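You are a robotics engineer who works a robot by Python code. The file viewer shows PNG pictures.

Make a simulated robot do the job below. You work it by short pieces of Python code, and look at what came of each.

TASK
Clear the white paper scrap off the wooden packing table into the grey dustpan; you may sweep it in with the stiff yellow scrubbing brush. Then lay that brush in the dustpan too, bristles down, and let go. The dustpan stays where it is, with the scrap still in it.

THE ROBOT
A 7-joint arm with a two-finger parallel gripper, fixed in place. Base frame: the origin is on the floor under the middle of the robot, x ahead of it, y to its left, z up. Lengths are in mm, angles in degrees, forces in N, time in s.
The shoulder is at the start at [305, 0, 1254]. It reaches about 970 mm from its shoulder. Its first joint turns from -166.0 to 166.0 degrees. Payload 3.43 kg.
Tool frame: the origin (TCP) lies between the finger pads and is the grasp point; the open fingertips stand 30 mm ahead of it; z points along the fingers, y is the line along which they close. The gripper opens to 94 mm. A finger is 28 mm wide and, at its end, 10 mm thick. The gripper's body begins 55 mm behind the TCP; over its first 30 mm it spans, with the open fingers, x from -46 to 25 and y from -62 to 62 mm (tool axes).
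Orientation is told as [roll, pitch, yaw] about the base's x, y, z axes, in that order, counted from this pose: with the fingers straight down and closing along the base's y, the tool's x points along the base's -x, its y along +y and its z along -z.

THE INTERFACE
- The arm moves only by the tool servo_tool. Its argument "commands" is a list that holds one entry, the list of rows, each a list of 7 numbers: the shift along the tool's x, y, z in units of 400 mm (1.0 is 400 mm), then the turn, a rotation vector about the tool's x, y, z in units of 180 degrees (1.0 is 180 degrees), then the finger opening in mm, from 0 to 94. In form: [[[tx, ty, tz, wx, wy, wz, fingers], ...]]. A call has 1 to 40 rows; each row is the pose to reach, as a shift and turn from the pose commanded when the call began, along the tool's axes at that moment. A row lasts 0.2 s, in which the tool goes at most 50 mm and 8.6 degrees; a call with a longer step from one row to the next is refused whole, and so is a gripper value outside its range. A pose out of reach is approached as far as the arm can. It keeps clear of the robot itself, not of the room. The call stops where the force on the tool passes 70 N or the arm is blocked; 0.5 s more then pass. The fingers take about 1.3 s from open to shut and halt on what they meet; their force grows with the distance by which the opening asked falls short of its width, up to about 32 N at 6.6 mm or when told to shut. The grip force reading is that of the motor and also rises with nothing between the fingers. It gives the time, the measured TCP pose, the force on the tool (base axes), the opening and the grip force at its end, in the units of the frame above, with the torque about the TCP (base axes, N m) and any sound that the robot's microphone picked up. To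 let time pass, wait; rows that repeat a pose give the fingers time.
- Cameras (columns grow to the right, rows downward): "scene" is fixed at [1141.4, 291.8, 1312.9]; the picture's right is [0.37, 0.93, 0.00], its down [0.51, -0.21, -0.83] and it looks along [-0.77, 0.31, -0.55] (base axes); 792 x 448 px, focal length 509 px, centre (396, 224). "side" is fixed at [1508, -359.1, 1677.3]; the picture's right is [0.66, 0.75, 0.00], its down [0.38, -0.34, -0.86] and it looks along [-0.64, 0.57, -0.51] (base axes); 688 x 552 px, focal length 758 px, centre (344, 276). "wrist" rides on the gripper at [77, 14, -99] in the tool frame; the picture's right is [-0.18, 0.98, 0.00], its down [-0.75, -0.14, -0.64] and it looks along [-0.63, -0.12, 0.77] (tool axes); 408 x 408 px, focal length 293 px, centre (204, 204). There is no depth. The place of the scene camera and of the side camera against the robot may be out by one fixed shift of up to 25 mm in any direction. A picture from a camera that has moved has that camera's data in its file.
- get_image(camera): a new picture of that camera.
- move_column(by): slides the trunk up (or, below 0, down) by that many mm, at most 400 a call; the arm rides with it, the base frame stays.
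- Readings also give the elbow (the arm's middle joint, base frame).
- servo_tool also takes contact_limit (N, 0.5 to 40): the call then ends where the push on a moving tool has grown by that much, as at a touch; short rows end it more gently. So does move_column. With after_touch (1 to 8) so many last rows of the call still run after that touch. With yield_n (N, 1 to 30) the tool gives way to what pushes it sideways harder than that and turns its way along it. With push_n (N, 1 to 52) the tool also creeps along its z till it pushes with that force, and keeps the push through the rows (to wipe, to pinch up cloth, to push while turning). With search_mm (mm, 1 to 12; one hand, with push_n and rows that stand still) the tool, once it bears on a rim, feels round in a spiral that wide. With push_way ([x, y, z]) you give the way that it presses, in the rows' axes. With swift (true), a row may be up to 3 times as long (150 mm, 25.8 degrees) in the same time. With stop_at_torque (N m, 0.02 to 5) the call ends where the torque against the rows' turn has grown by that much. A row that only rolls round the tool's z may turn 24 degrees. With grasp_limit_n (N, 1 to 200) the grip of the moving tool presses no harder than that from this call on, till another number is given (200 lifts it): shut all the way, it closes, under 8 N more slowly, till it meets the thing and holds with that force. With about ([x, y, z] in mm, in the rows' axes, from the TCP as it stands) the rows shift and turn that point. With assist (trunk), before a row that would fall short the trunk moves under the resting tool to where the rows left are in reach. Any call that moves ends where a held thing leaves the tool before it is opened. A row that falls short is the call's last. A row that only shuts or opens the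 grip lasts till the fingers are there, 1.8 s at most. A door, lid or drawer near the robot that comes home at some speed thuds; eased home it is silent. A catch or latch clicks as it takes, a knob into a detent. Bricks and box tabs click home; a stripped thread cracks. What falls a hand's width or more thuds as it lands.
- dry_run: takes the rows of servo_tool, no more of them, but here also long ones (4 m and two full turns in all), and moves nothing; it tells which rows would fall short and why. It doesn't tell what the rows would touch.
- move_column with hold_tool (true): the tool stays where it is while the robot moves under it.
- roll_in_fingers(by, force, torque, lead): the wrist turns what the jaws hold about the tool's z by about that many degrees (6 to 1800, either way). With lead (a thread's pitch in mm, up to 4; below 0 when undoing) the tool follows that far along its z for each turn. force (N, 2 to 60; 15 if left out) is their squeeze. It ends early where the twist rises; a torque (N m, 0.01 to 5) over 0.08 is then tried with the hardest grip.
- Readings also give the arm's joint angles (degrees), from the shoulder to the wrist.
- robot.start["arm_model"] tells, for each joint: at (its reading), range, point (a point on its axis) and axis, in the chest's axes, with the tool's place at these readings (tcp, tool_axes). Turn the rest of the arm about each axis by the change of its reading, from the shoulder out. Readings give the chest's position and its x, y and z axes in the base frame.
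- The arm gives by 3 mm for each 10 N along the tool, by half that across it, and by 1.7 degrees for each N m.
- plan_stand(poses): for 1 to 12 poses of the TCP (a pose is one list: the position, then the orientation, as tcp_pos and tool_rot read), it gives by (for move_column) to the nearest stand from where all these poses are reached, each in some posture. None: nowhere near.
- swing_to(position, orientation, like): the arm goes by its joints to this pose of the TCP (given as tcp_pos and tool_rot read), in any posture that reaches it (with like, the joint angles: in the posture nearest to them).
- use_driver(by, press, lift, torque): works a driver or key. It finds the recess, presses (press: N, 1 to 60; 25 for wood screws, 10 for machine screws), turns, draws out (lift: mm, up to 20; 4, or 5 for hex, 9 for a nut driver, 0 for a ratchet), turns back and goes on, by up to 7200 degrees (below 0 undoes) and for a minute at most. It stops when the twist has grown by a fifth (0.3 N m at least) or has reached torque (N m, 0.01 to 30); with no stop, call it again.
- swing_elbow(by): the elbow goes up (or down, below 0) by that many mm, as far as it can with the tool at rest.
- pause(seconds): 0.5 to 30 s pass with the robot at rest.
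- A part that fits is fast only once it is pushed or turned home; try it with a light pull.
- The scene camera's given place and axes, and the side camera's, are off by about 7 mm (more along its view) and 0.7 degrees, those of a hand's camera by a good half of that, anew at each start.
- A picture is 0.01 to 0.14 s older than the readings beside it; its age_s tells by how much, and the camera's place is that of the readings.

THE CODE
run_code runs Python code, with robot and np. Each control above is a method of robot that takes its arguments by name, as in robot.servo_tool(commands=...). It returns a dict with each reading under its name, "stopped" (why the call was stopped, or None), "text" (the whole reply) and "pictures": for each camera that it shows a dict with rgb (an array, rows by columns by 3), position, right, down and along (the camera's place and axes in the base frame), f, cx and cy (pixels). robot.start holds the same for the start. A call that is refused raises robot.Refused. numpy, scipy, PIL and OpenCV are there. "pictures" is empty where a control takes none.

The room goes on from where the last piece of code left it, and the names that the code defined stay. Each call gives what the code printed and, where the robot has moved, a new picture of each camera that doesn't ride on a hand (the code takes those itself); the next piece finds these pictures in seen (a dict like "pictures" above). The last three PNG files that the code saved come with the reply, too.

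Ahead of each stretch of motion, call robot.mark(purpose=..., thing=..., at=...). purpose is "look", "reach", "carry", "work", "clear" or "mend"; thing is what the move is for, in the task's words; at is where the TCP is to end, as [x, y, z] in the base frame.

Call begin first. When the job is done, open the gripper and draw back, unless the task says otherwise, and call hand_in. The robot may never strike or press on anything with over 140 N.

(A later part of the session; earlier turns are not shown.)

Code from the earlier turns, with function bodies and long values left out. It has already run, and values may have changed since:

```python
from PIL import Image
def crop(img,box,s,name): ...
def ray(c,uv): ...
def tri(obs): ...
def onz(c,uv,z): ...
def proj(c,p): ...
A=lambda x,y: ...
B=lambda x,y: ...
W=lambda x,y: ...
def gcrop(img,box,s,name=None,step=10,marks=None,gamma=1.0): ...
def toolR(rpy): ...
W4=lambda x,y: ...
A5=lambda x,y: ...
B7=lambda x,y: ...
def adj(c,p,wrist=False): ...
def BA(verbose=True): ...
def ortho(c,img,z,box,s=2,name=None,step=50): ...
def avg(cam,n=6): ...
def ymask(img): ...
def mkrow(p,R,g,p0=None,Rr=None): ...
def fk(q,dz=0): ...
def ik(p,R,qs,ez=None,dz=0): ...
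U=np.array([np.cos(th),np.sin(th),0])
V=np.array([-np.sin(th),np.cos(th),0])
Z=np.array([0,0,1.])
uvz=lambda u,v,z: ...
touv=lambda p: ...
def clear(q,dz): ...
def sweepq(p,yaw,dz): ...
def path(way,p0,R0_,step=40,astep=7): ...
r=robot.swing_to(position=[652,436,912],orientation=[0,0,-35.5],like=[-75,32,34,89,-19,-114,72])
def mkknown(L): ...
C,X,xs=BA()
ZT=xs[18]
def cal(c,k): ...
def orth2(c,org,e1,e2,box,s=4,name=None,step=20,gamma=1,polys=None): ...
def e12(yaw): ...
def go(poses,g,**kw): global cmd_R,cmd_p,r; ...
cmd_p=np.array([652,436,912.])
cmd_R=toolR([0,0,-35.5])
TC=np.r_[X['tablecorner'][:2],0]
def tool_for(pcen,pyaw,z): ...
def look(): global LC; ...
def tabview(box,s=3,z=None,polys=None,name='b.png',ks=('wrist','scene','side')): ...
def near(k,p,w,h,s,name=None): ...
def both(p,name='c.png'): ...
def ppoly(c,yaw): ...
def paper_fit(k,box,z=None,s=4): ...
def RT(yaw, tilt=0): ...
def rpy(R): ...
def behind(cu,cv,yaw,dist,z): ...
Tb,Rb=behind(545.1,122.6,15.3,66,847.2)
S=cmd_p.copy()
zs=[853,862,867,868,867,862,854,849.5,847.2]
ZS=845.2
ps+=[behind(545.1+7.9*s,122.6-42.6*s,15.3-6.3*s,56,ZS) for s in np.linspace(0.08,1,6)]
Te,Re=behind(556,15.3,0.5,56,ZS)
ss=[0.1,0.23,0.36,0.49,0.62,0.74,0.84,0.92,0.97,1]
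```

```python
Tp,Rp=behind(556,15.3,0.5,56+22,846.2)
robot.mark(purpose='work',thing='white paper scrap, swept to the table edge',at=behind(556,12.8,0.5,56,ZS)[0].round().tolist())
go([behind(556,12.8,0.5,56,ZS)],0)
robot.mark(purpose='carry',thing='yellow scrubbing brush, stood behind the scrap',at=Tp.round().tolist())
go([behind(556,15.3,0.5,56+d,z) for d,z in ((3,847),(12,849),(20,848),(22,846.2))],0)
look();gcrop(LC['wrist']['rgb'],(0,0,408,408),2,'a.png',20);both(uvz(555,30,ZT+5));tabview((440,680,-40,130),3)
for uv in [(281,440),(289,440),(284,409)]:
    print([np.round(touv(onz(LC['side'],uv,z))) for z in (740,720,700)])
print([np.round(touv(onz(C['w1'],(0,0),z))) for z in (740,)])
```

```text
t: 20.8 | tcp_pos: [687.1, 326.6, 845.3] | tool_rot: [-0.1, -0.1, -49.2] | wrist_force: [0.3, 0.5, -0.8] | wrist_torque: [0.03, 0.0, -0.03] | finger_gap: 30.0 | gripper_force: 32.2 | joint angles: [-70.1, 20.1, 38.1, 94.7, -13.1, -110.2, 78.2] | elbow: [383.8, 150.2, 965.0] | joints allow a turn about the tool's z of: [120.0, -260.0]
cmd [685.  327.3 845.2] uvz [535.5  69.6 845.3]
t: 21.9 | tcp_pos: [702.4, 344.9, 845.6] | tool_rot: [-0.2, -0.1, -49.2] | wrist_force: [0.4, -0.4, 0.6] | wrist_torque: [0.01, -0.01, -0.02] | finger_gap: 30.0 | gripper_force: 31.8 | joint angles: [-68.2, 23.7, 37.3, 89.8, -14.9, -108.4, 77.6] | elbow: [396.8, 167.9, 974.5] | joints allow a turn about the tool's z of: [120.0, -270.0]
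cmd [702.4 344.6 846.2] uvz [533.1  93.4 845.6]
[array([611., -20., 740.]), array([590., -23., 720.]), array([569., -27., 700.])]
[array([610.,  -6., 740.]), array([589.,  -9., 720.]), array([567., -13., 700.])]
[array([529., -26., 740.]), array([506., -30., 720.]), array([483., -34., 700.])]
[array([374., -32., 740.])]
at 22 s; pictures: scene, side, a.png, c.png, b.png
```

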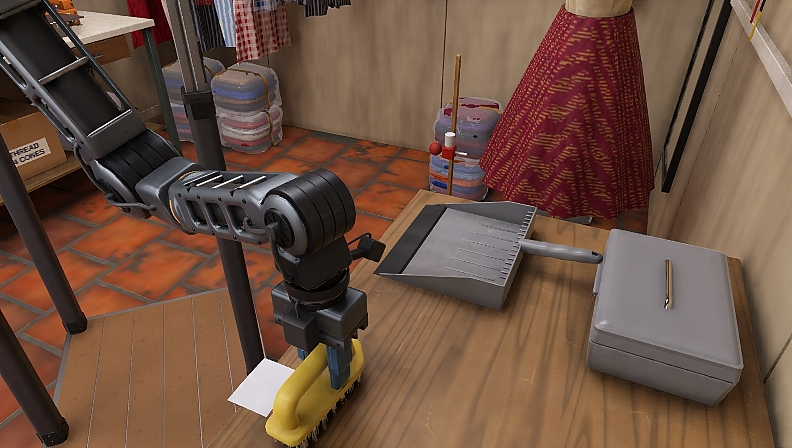

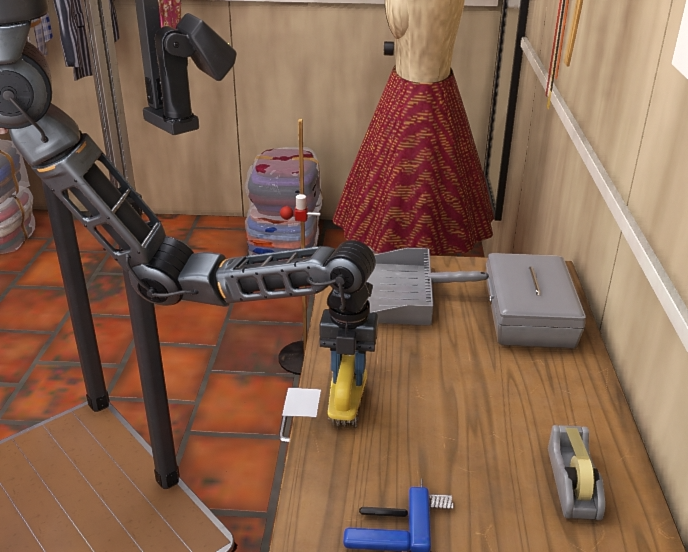

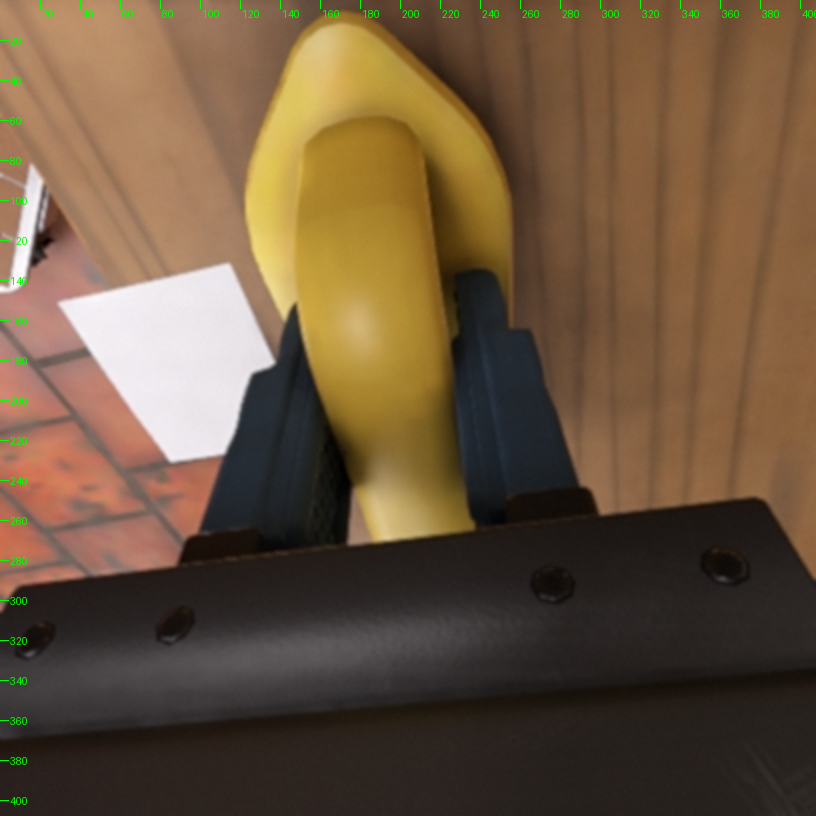

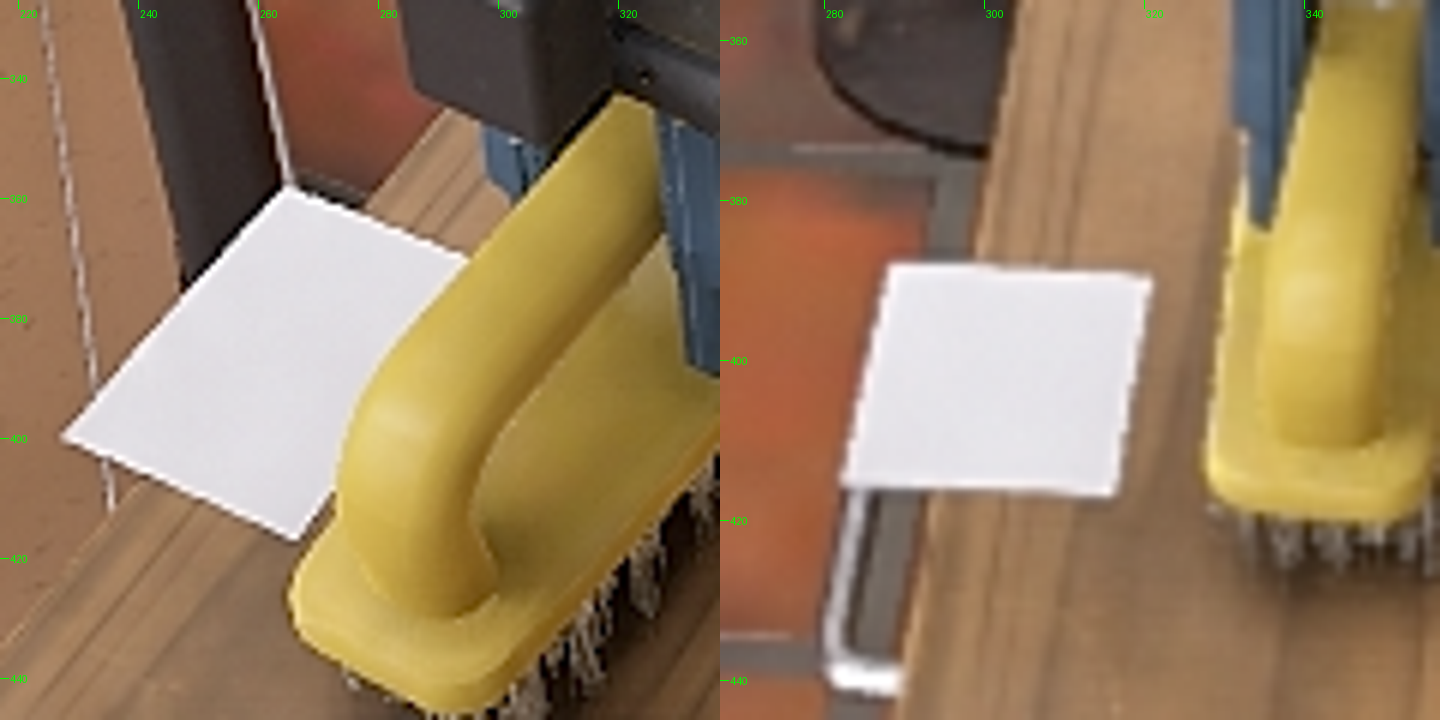

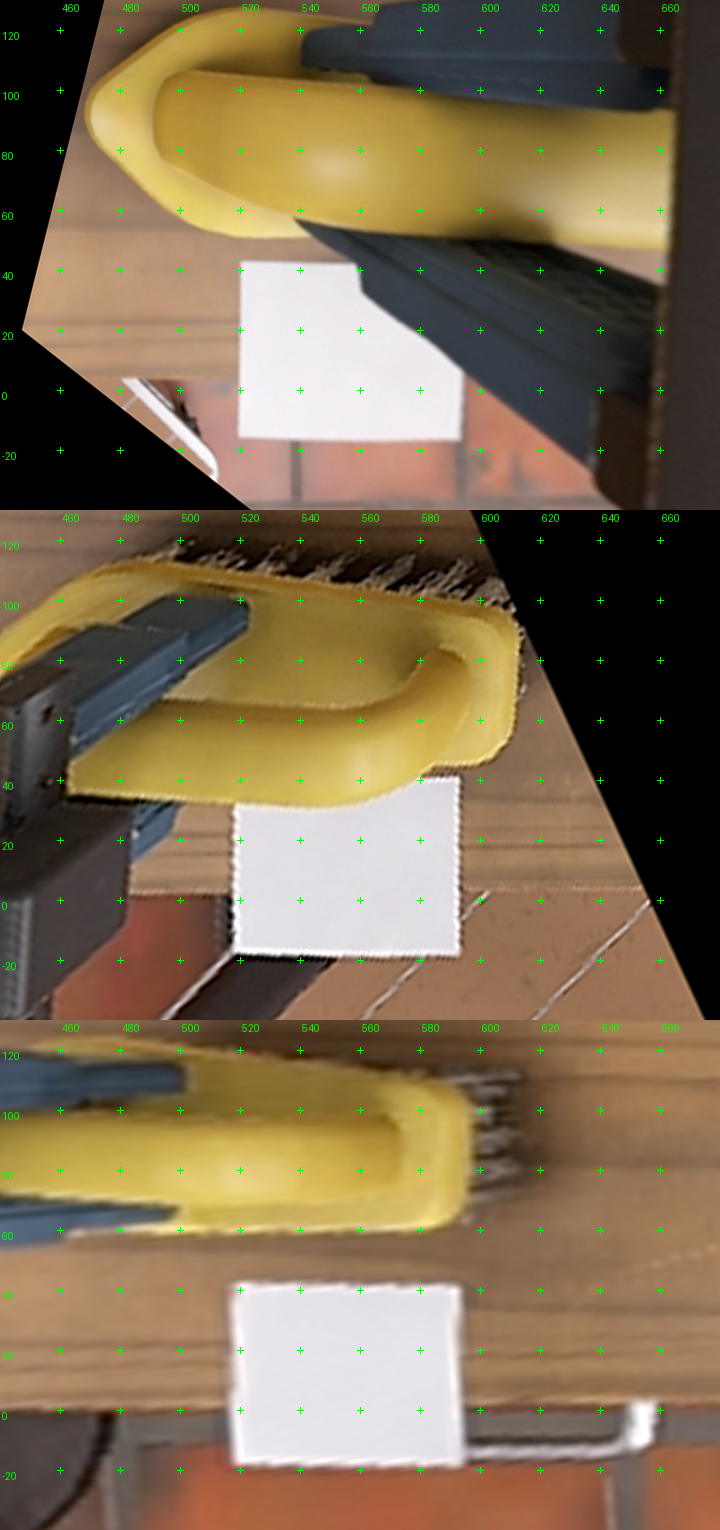

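```python
BR=np.array(r['tcp_pos'],float);BRY=r['tool_rot'][2]   # where the brush was left
def bez(Ps,s):
    Ps=[np.array(p,float) for p in Ps]
    while len(Ps)>1: Ps=[a+(b-a)*s for a,b in zip(Ps,Ps[1:])]
    return Ps[0]
u0,v0,z0=touv(cmd_p)
ps=[(cmd_p.copy(),cmd_R)];gs=[46]
ps+=[(uvz(u0,v0,z),cmd_R) for z in (858,880,900)];gs+=[46]*3
n=13
tl=[3,9,17,25.3,33.6,41.9,50.2,58.5,66.8,75,82.5,88,90]
for i in range(1,n+1):
    s=i/n
    ps.append((uvz(*bez([(u0,v0,900),(u0,v0-8,945),(550,-80,915),(555.5,-78,800),(555.5,-68,782.3)],s)),RT(-3.5*(1-s),tl[i-1])));gs.append(46 if i<4 else 24)
print([np.round(touv(p+R@np.array([0,-33,30]))[1:]).tolist() for p,R in ps])
t=robot.dry_run(commands=[[mkrow(p,R,g) for (p,R),g in zip(ps,gs)]+[mkrow(uvz(555.5,-33,782),RT(0,90),24)]])['text'];print(t)
if t.startswith('every'):
    robot.mark(purpose='clear',thing='yellow scrubbing brush',at=uvz(u0,v0,z0).round().tolist())
    go(ps[:1],gs[:1])
    robot.mark(purpose='reach',thing='white paper scrap',at=uvz(555.5,-33,782).round().tolist())
    go(ps[1:],gs[1:])
    look();gcrop(LC['wrist']['rgb'],(0,0,408,408),3,'a.png',20,gamma=0.7);both(uvz(555,-30,ZT));tabview((440,680,-110,60),3,ks=('scene','side'))
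```

```text
[[60.0, 816.0], [60.0, 828.0], [60.0, 850.0], [60.0, 870.0], [54.0, 879.0], [42.0, 882.0], [27.0, 879.0], [10.0, 872.0], [-6.0, 861.0], [-21.0, 848.0], [-34.0, 832.0], [-42.0, 815.0], [-47.0, 798.0], [-48.0, 782.0], [-46.0, 768.0], [-42.0, 757.0], [-38.0, 749.0]]
every row is in reach
t: 22.7 | tcp_pos: [702.4, 344.8, 845.4] | tool_rot: [-0.2, -0.1, -49.2] | wrist_force: [0.3, 0.5, 0.6] | mean force: [-0.08, -0.43, 1.12] | wrist_torque: [0.0, 0.01, 0.0] | finger_gap: 46.1 | gripper_force: 0.1 | joint angles: [-68.1, 23.7, 37.3, 89.7, -14.9, -108.4, 77.6] | elbow: [396.8, 167.9, 974.5] | joints allow a turn about the tool's z of: [120.0, -270.0]
cmd [702.4 344.6 846.2] uvz [533.2  93.3 845.4]
t: 26.4 | tcp_pos: [603.6, 213.4, 783.2] | tool_rot: [90.0, -0.1, -45.7] | wrist_force: [-0.7, -0.5, -0.7] | wrist_torque: [0.01, -0.03, 0.03] | finger_gap: 24.0 | gripper_force: 0.1 | joint angles: [-40.7, -27.5, 6.5, 94.9, -22.8, 24.8, 113.7] | elbow: [192.7, -100.6, 959.3] | joints allow a turn about the tool's z of: [120.0, -320.0]
cmd [602.8 216.  782.3] uvz [557.9 -69.2 783.2]
at 26 s; pictures: scene, side, a.png, c.png, b.png
```

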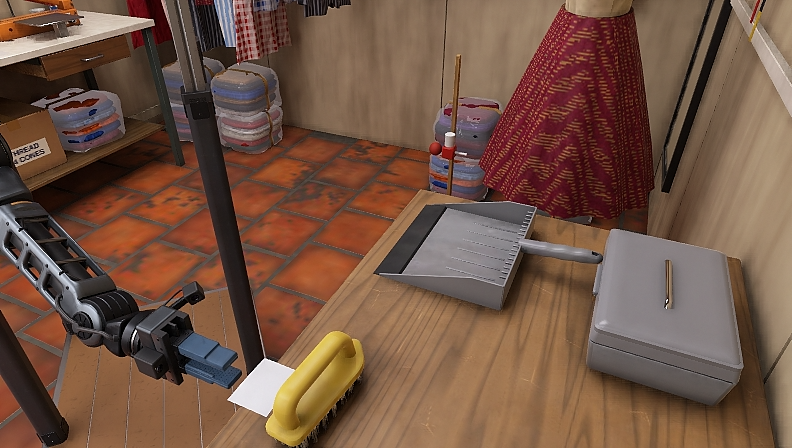

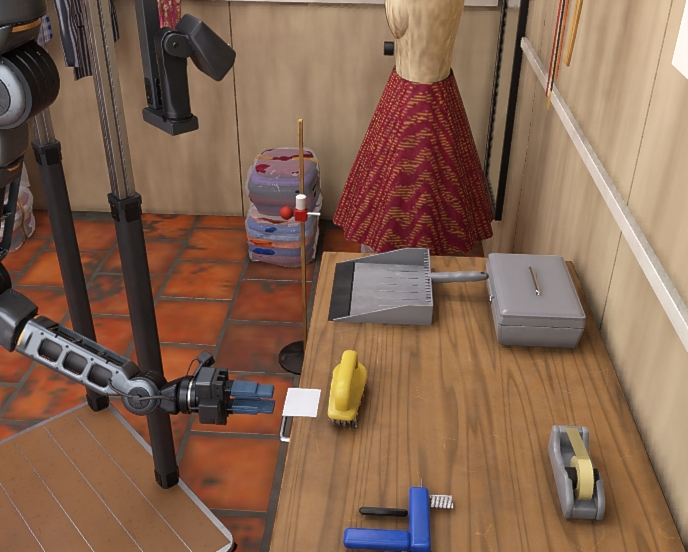

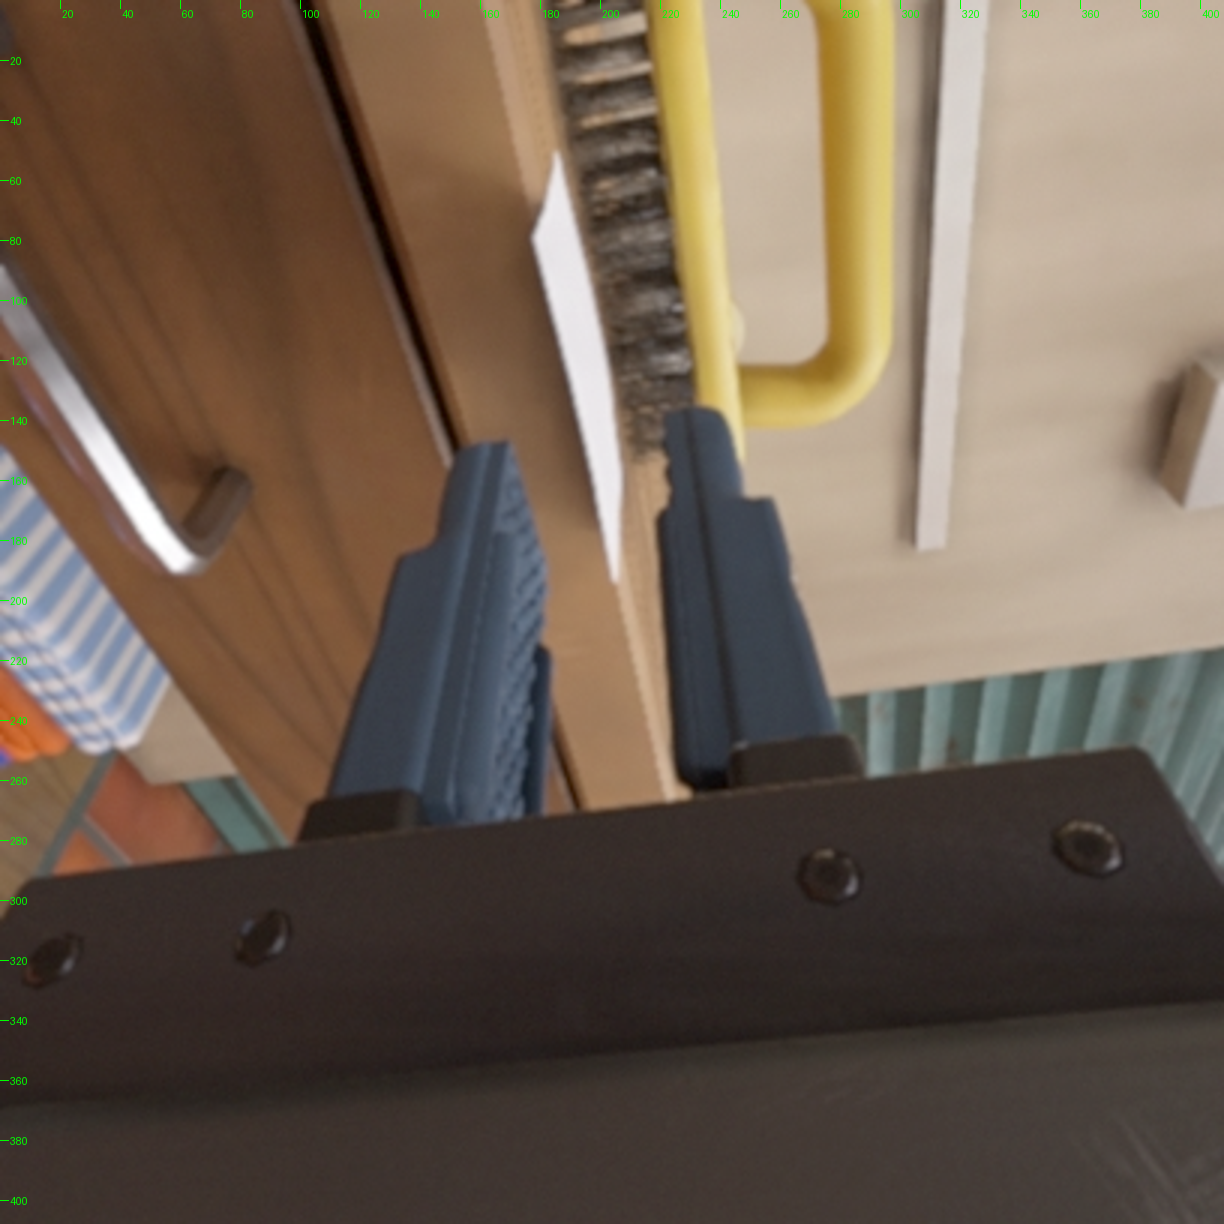

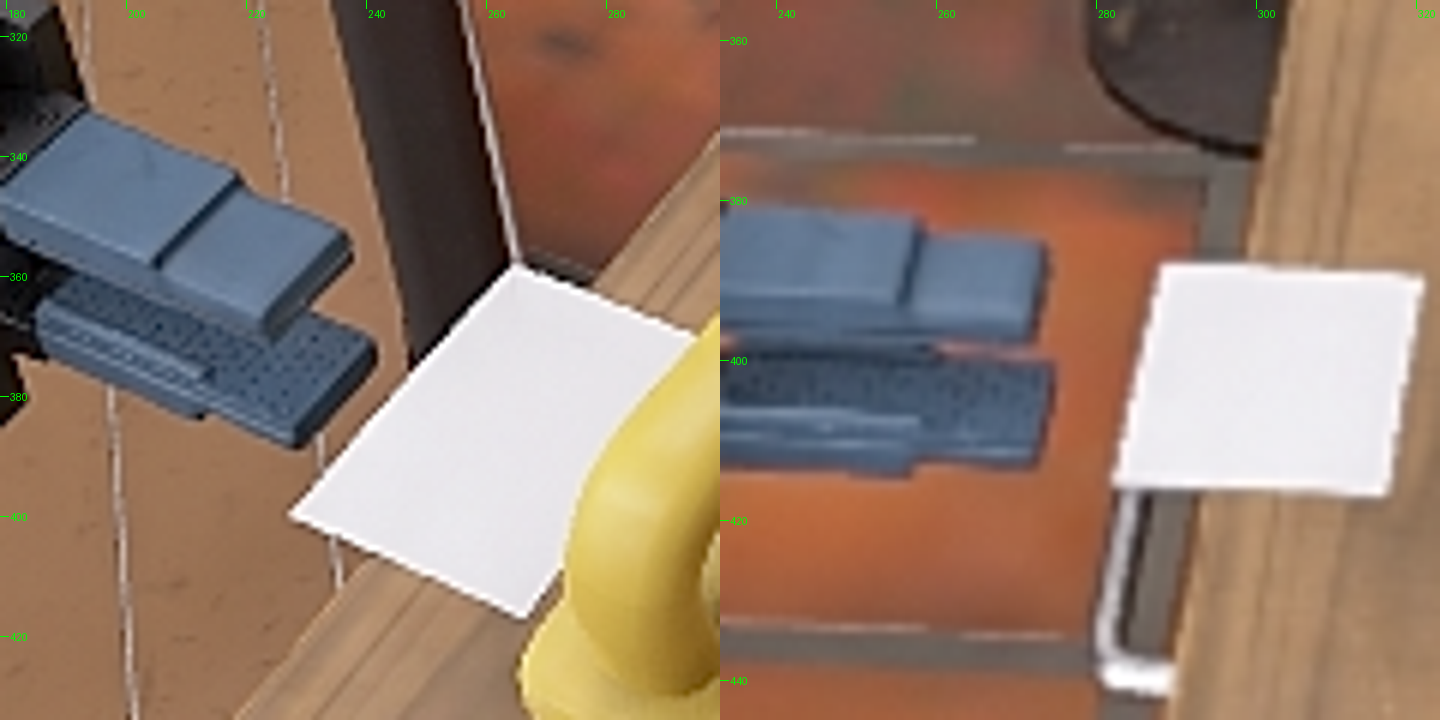

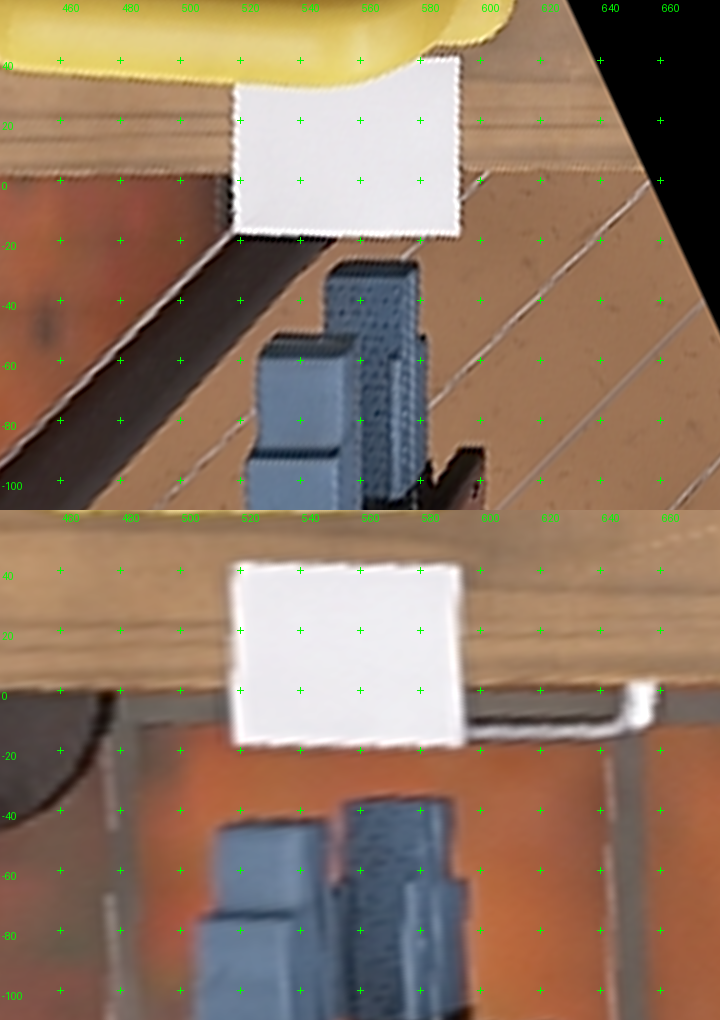

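```python
w=LC['wrist']
def onv(c,uv,v):
    o,d=ray(c,uv);return o+d*(v-touv(o)[1])/(d@V)
for uv,v in (((531/3,238/3),-17),((616/3,585/3),-18),((556/3,151/3),42),((623/3,465/3),42)): print(np.round(touv(onv(w,uv,v)),1))
tp=np.array(r['tcp_pos']);Rt=toolR(r['tool_rot'])
tipc=[tp+Rt@np.array([a,s*12,28.5]) for s in (-1,1) for a in (-13.5,13.5)]
mid=[tp+Rt@np.array([a,0,L]) for a in (-13.5,13.5) for L in (52,)]
gcrop(w['rgb'],(130,30,270,210),7,'a.png',10,marks=[proj(w,p) for p in tipc+mid],gamma=0.7)
Image.fromarray(np.vstack([np.array(orth2(LC[k],TC+Z*(tp[2]-12),U,V,(500,620,-80,20),6,step=10)) for k in ('scene','side')])).save('b.png')
```

```text
[520.4 -17.  780. ]
[593.  -18.  781.1]
[520.7  42.  781.6]
[599.2  42.  782.5]
at 26 s; pictures: a.png, b.png
```

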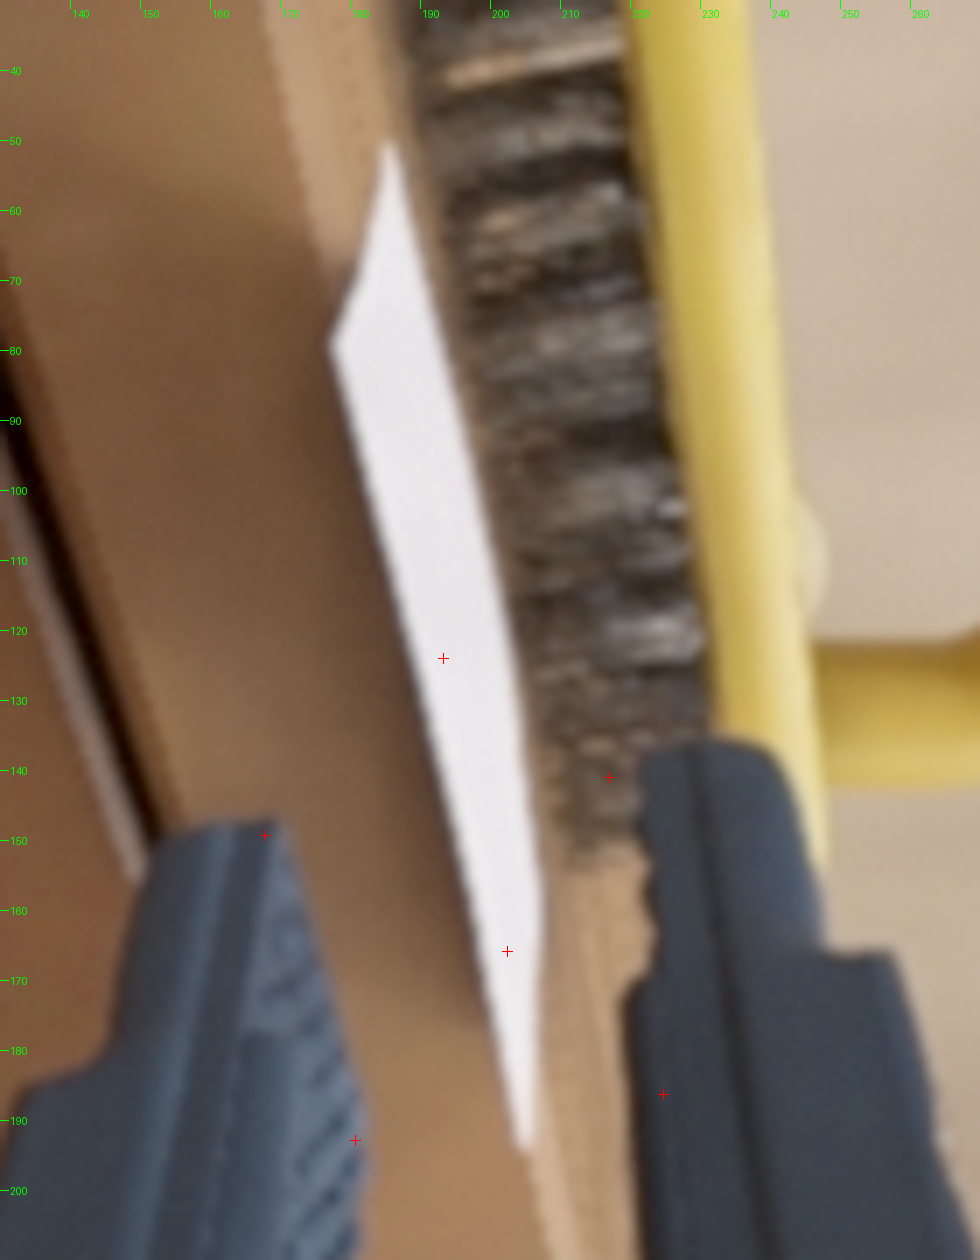

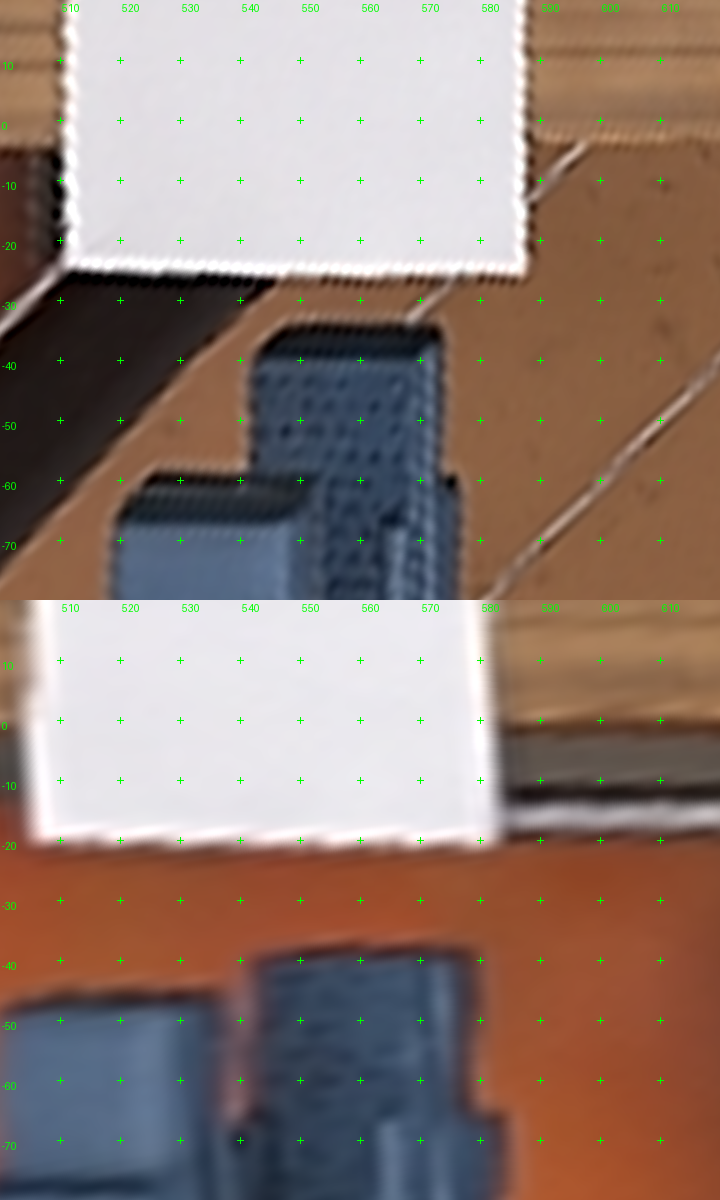

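```python
RH=RT(0,90)
robot.mark(purpose='reach',thing='white paper scrap',at=uvz(554.5,-31.3,782).round().tolist())
go([(uvz(554.5,v,782.0),RH) for v in (-60,-49,-39,-33.5,-31.3,-31.3,-31.3)],[24,24,24,24,24,0,0])
look();gcrop(LC['wrist']['rgb'],(100,0,320,280),4,'a.png',20,gamma=0.7);both(uvz(555,0,ZT))
```

```text
t: 28.5 | tcp_pos: [628.0, 239.7, 782.3] | tool_rot: [89.9, -0.1, -45.7] | wrist_force: [0.4, 0.3, -0.1] | mean force: [0.09, 0.12, 0.16] | wrist_torque: [-0.03, 0.02, -0.03] | finger_gap: 1.4 | gripper_force: 32.3 | joint angles: [-41.6, -23.1, 6.3, 92.3, -22.8, 22.7, 113.5] | elbow: [217.2, -83.5, 949.5] | joints allow a turn about the tool's z of: [120.0, -320.0]
cmd [628.3 242.4 782. ] uvz [556.2 -33.4 782.3]
at 29 s; pictures: scene, side, a.png, c.png
```

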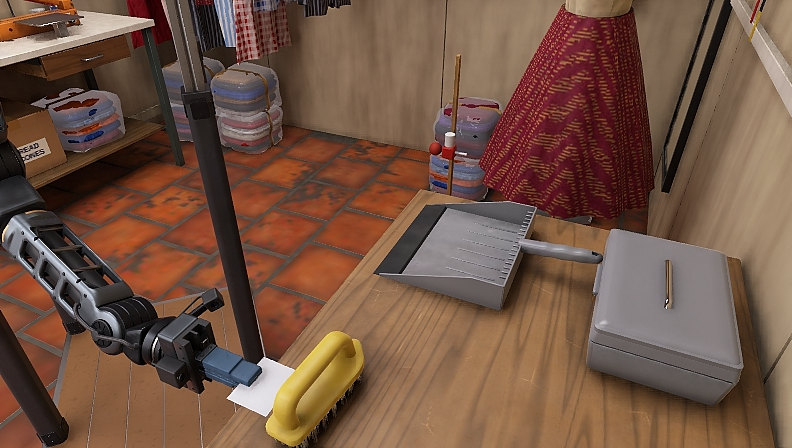

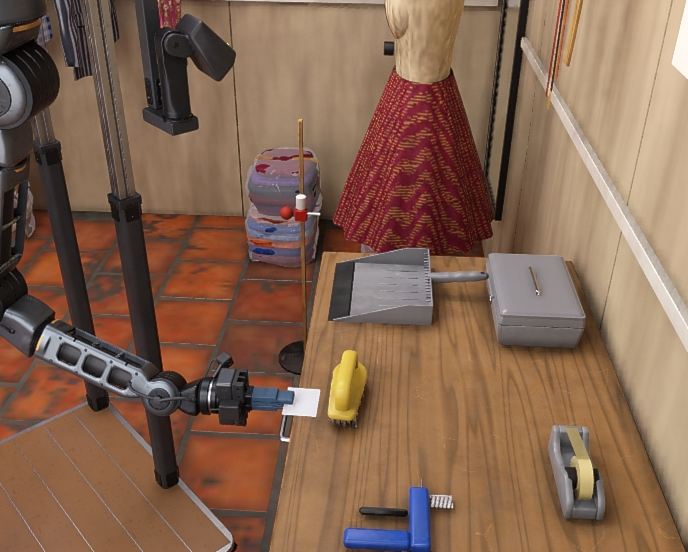

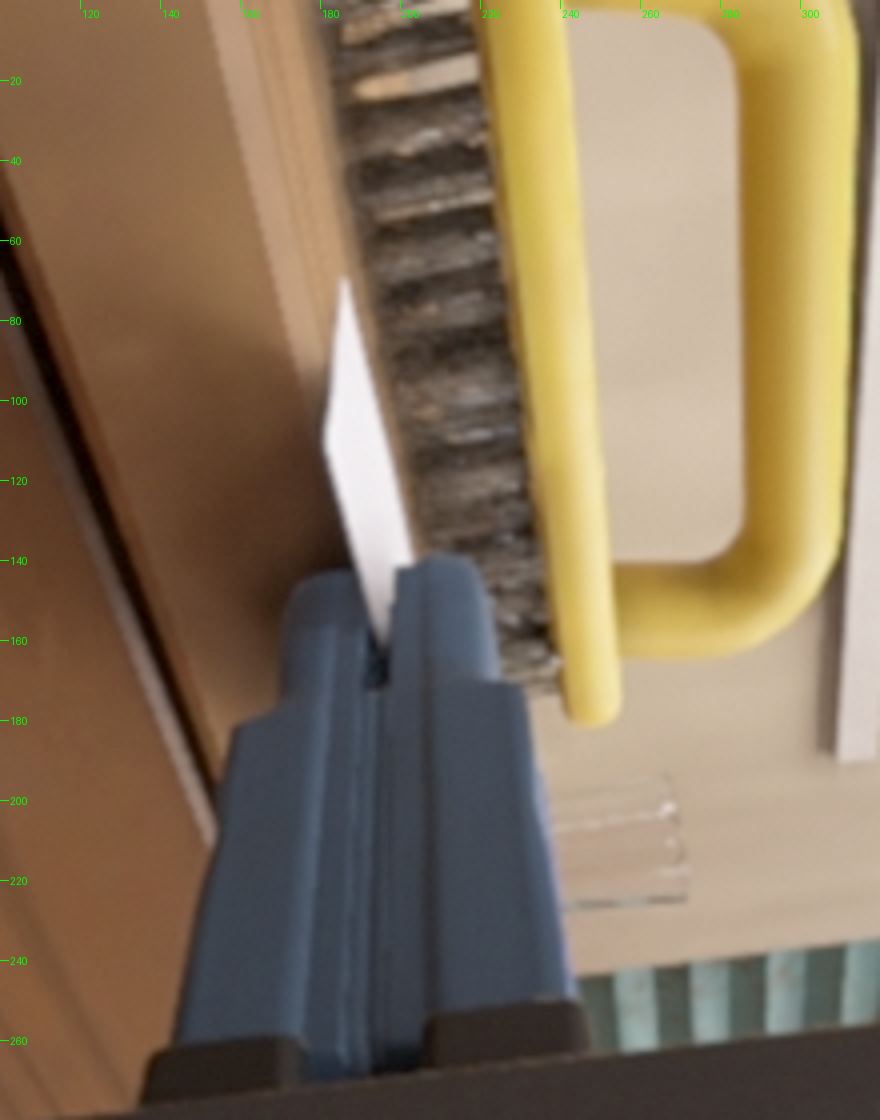

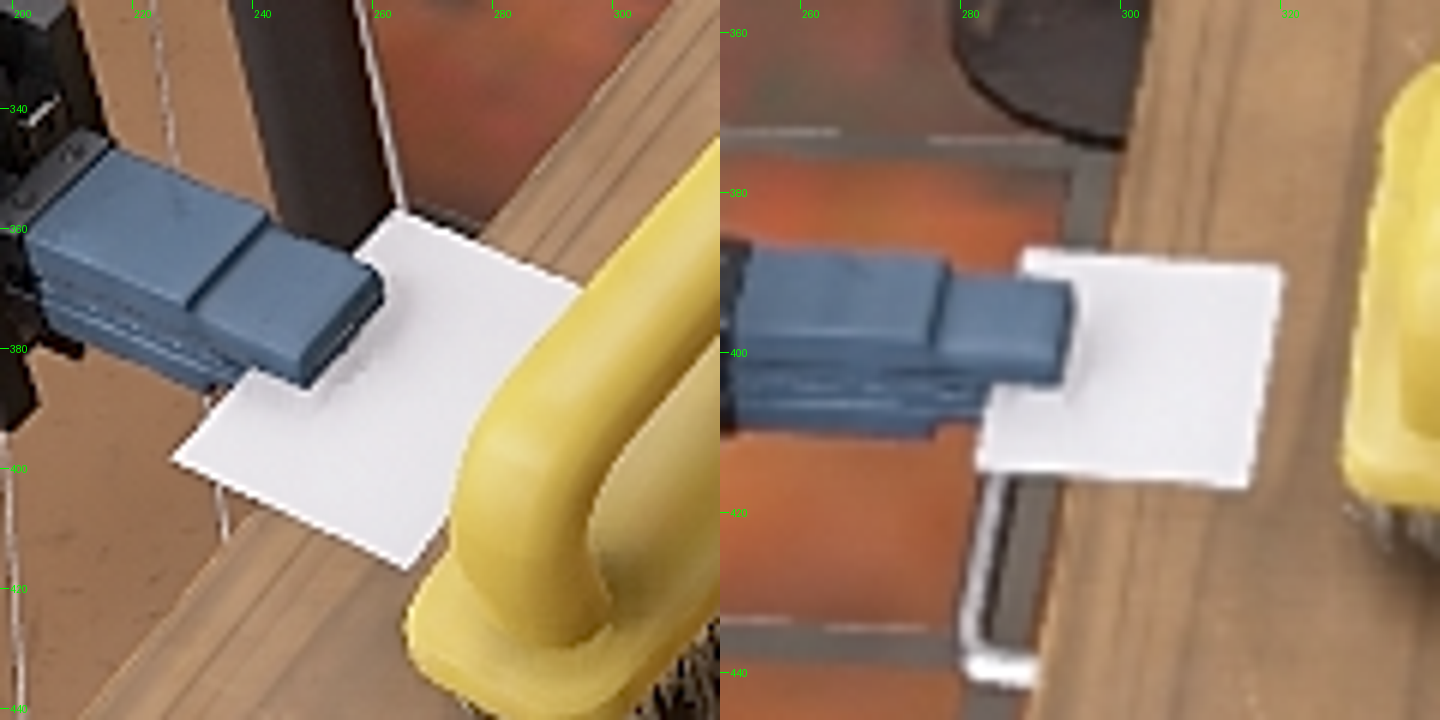

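```python
from scipy.interpolate import PchipInterpolator
def smooth(way,n,wts=(1,1,1,4,4),ease=0.5):
    way=np.array(way,float);d=np.r_[0,np.cumsum(np.linalg.norm(np.diff(way,axis=0)*wts,axis=1))]
    f=PchipInterpolator(d/d[-1],way);s=np.arange(1,n+1)/n;s=s-ease*np.sin(2*np.pi*s)/(2*np.pi)
    return [(uvz(*w[:3]),RT(w[3],w[4])) for w in f(s)]
way=[(554.5,-31.3,782,0,90),(553,-31,802,0,90),(535,-25,826,0,88),(490,-15,850,0,82),(420,12,872,0,75),(340,55,889,0,67),(260,110,891,0,60),(200,150,874,0,56),(180,163,846,0,55)]
ps=smooth(way,20,ease=0.7)
after=[(uvz(178,166,831),RT(0,55)),(uvz(178,130,856),RT(0,55)),(uvz(330,95,915),RT(0,28)),(uvz(540,93,905),RT(-3.5,0)),(uvz(545,93,848),RT(-3.5,0)),(uvz(545,93,890),RT(-3.5,0)),(uvz(180,122,905),RT(0,0)),(uvz(180,122,850),RT(0,0)),(uvz(180,122,920),RT(0,0))]
t=robot.dry_run(commands=[[mkrow(p,R,0) for p,R in ps+after]])['text'];print(t)
if t.startswith('every'):
    robot.mark(purpose='carry',thing='white paper scrap into the grey dustpan',at=uvz(178,166,831).round().tolist())
    go(ps,0)
    look();gcrop(LC['wrist']['rgb'],(0,0,408,408),3,'a.png',20,gamma=0.7);both(uvz(180,180,ZT+30))
```

```text
every row is in reach
t: 33.1 | tcp_pos: [506.6, 646.1, 845.4] | tool_rot: [55.1, 0.0, -45.5] | wrist_force: [-0.3, -0.7, -0.3] | wrist_torque: [0.0, -0.03, -0.03] | finger_gap: 1.4 | gripper_force: 32.3 | joint angles: [-54.6, 23.5, -39.7, 75.9, -30.5, -60.1, 149.6] | elbow: [392.9, 167.8, 975.2] | joints allow a turn about the tool's z of: [30.0, -250.0]
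cmd [505.1 645.9 846. ] uvz [180.9 164.2 845.4]
at 33 s; pictures: scene, side, a.png, c.png
```

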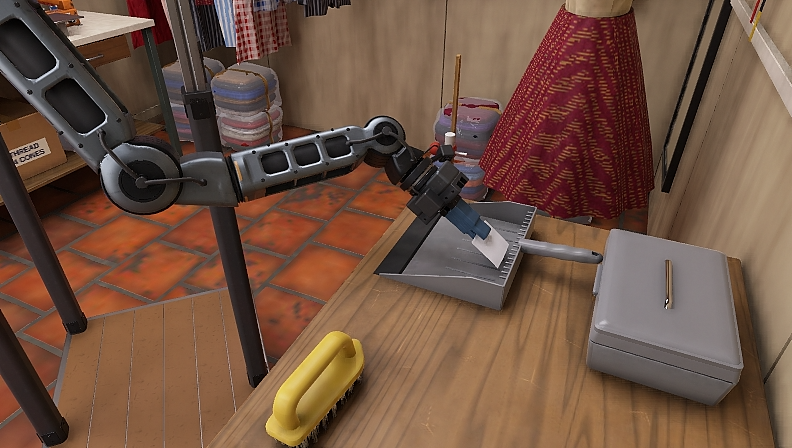

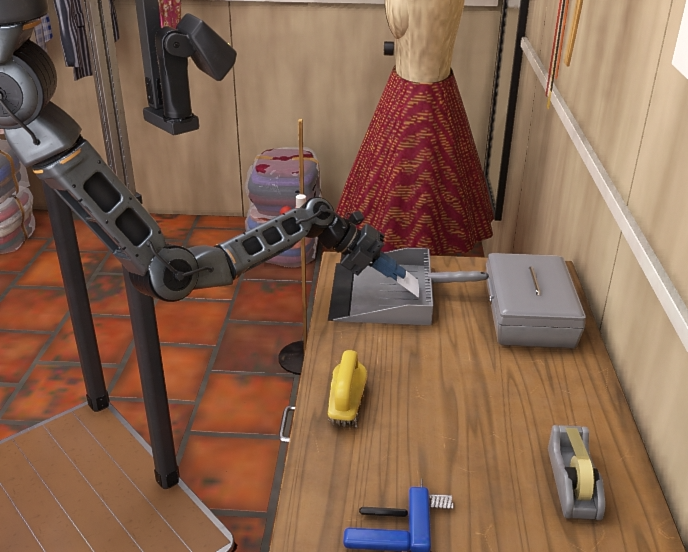

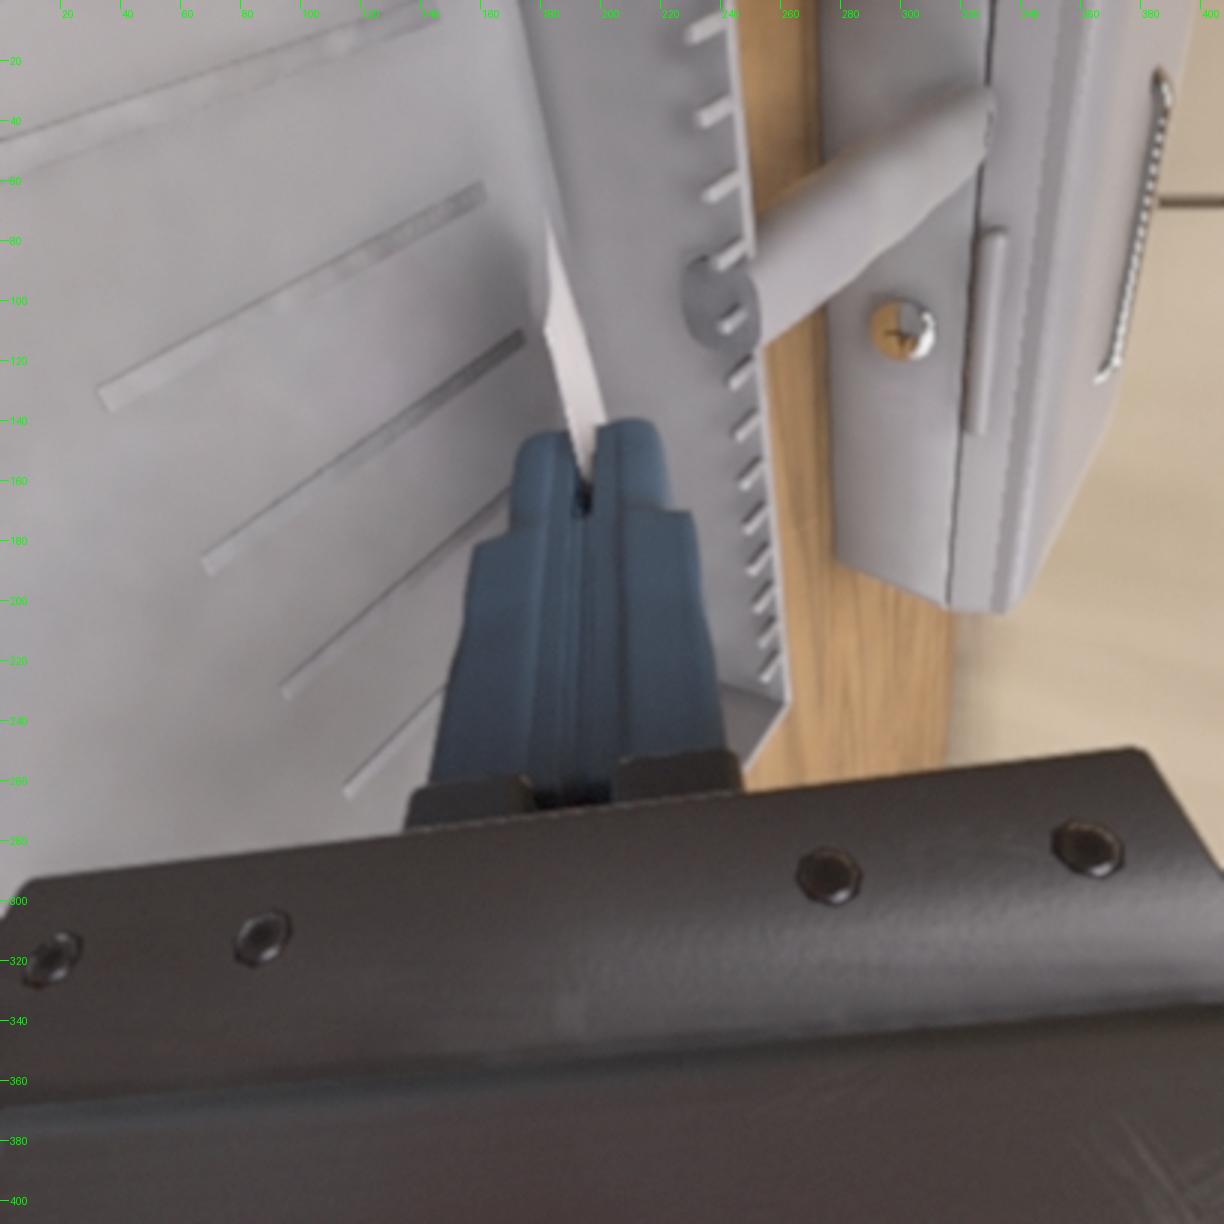

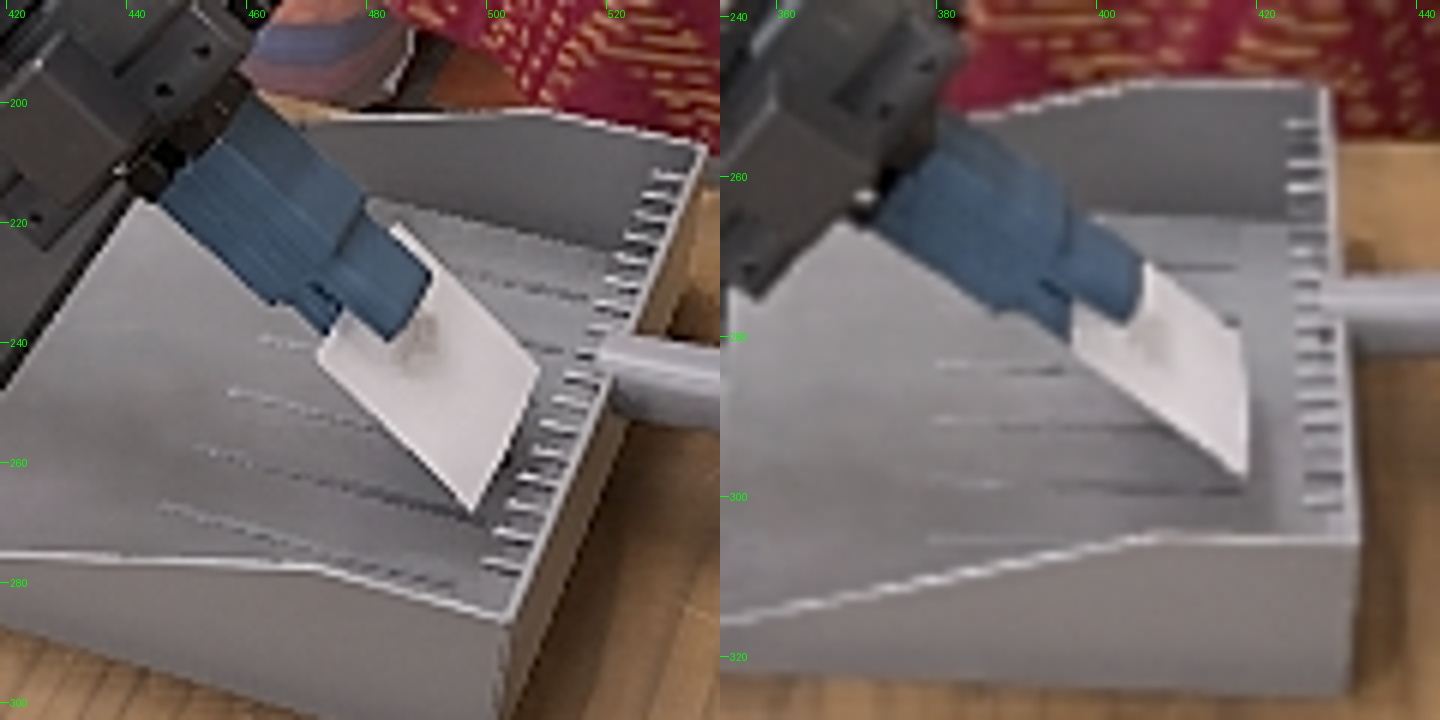

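```python
R55=RT(0,55)
go([(uvz(179,166,837),R55),(uvz(179,168,830.5),R55)],0)
robot.mark(purpose='clear',thing='white paper scrap',at=uvz(181,128,862).round().tolist())
go([(uvz(179,168,830.5),R55),(uvz(179,159,836),R55),(uvz(179,144,847),R55),(uvz(181,128,862),RT(0,53))],[16,16,16,22])
look();gcrop(LC['wrist']['rgb'],(0,0,408,408),2,'a.png',20,gamma=0.7);tabview((20,340,0,280),2,z=784,ks=('scene','side'))
a,b=e12(BRY)
Image.fromarray(np.vstack([np.array(orth2(LC[k],np.r_[BR[:2],z],a,b,(-100,110,-45,45),4,step=10)) for z in (809,848) for k in ('scene','side')])).save('c.png')
```

```text
t: 34.4 | tcp_pos: [507.6, 649.9, 829.2] | tool_rot: [55.1, 0.0, -45.5] | wrist_force: [0.3, -0.8, -0.6] | wrist_torque: [0.02, -0.04, -0.01] | finger_gap: 1.4 | gripper_force: 31.7 | joint angles: [-55.4, 24.2, -39.5, 72.5, -31.2, -58.0, 151.7] | elbow: [395.9, 175.7, 976.1] | joints allow a turn about the tool's z of: [20.0, -240.0]
cmd [508.  650.1 830.5] uvz [178.9 167.6 829.2]
t: 36.5 | tcp_pos: [480.8, 619.0, 862.7] | tool_rot: [53.3, -0.1, -45.5] | wrist_force: [-0.7, 0.2, 0.0] | wrist_torque: [-0.01, 0.03, 0.0] | finger_gap: 21.3 | gripper_force: 0.1 | joint angles: [-54.0, 19.4, -39.6, 85.1, -29.7, -65.9, 145.2] | elbow: [377.5, 143.4, 961.9] | joints allow a turn about the tool's z of: [30.0, -270.0]
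cmd [480.8 620.7 862. ] uvz [182.2 126.8 862.7]
at 37 s; pictures: scene, side, a.png, b.png, c.png
```

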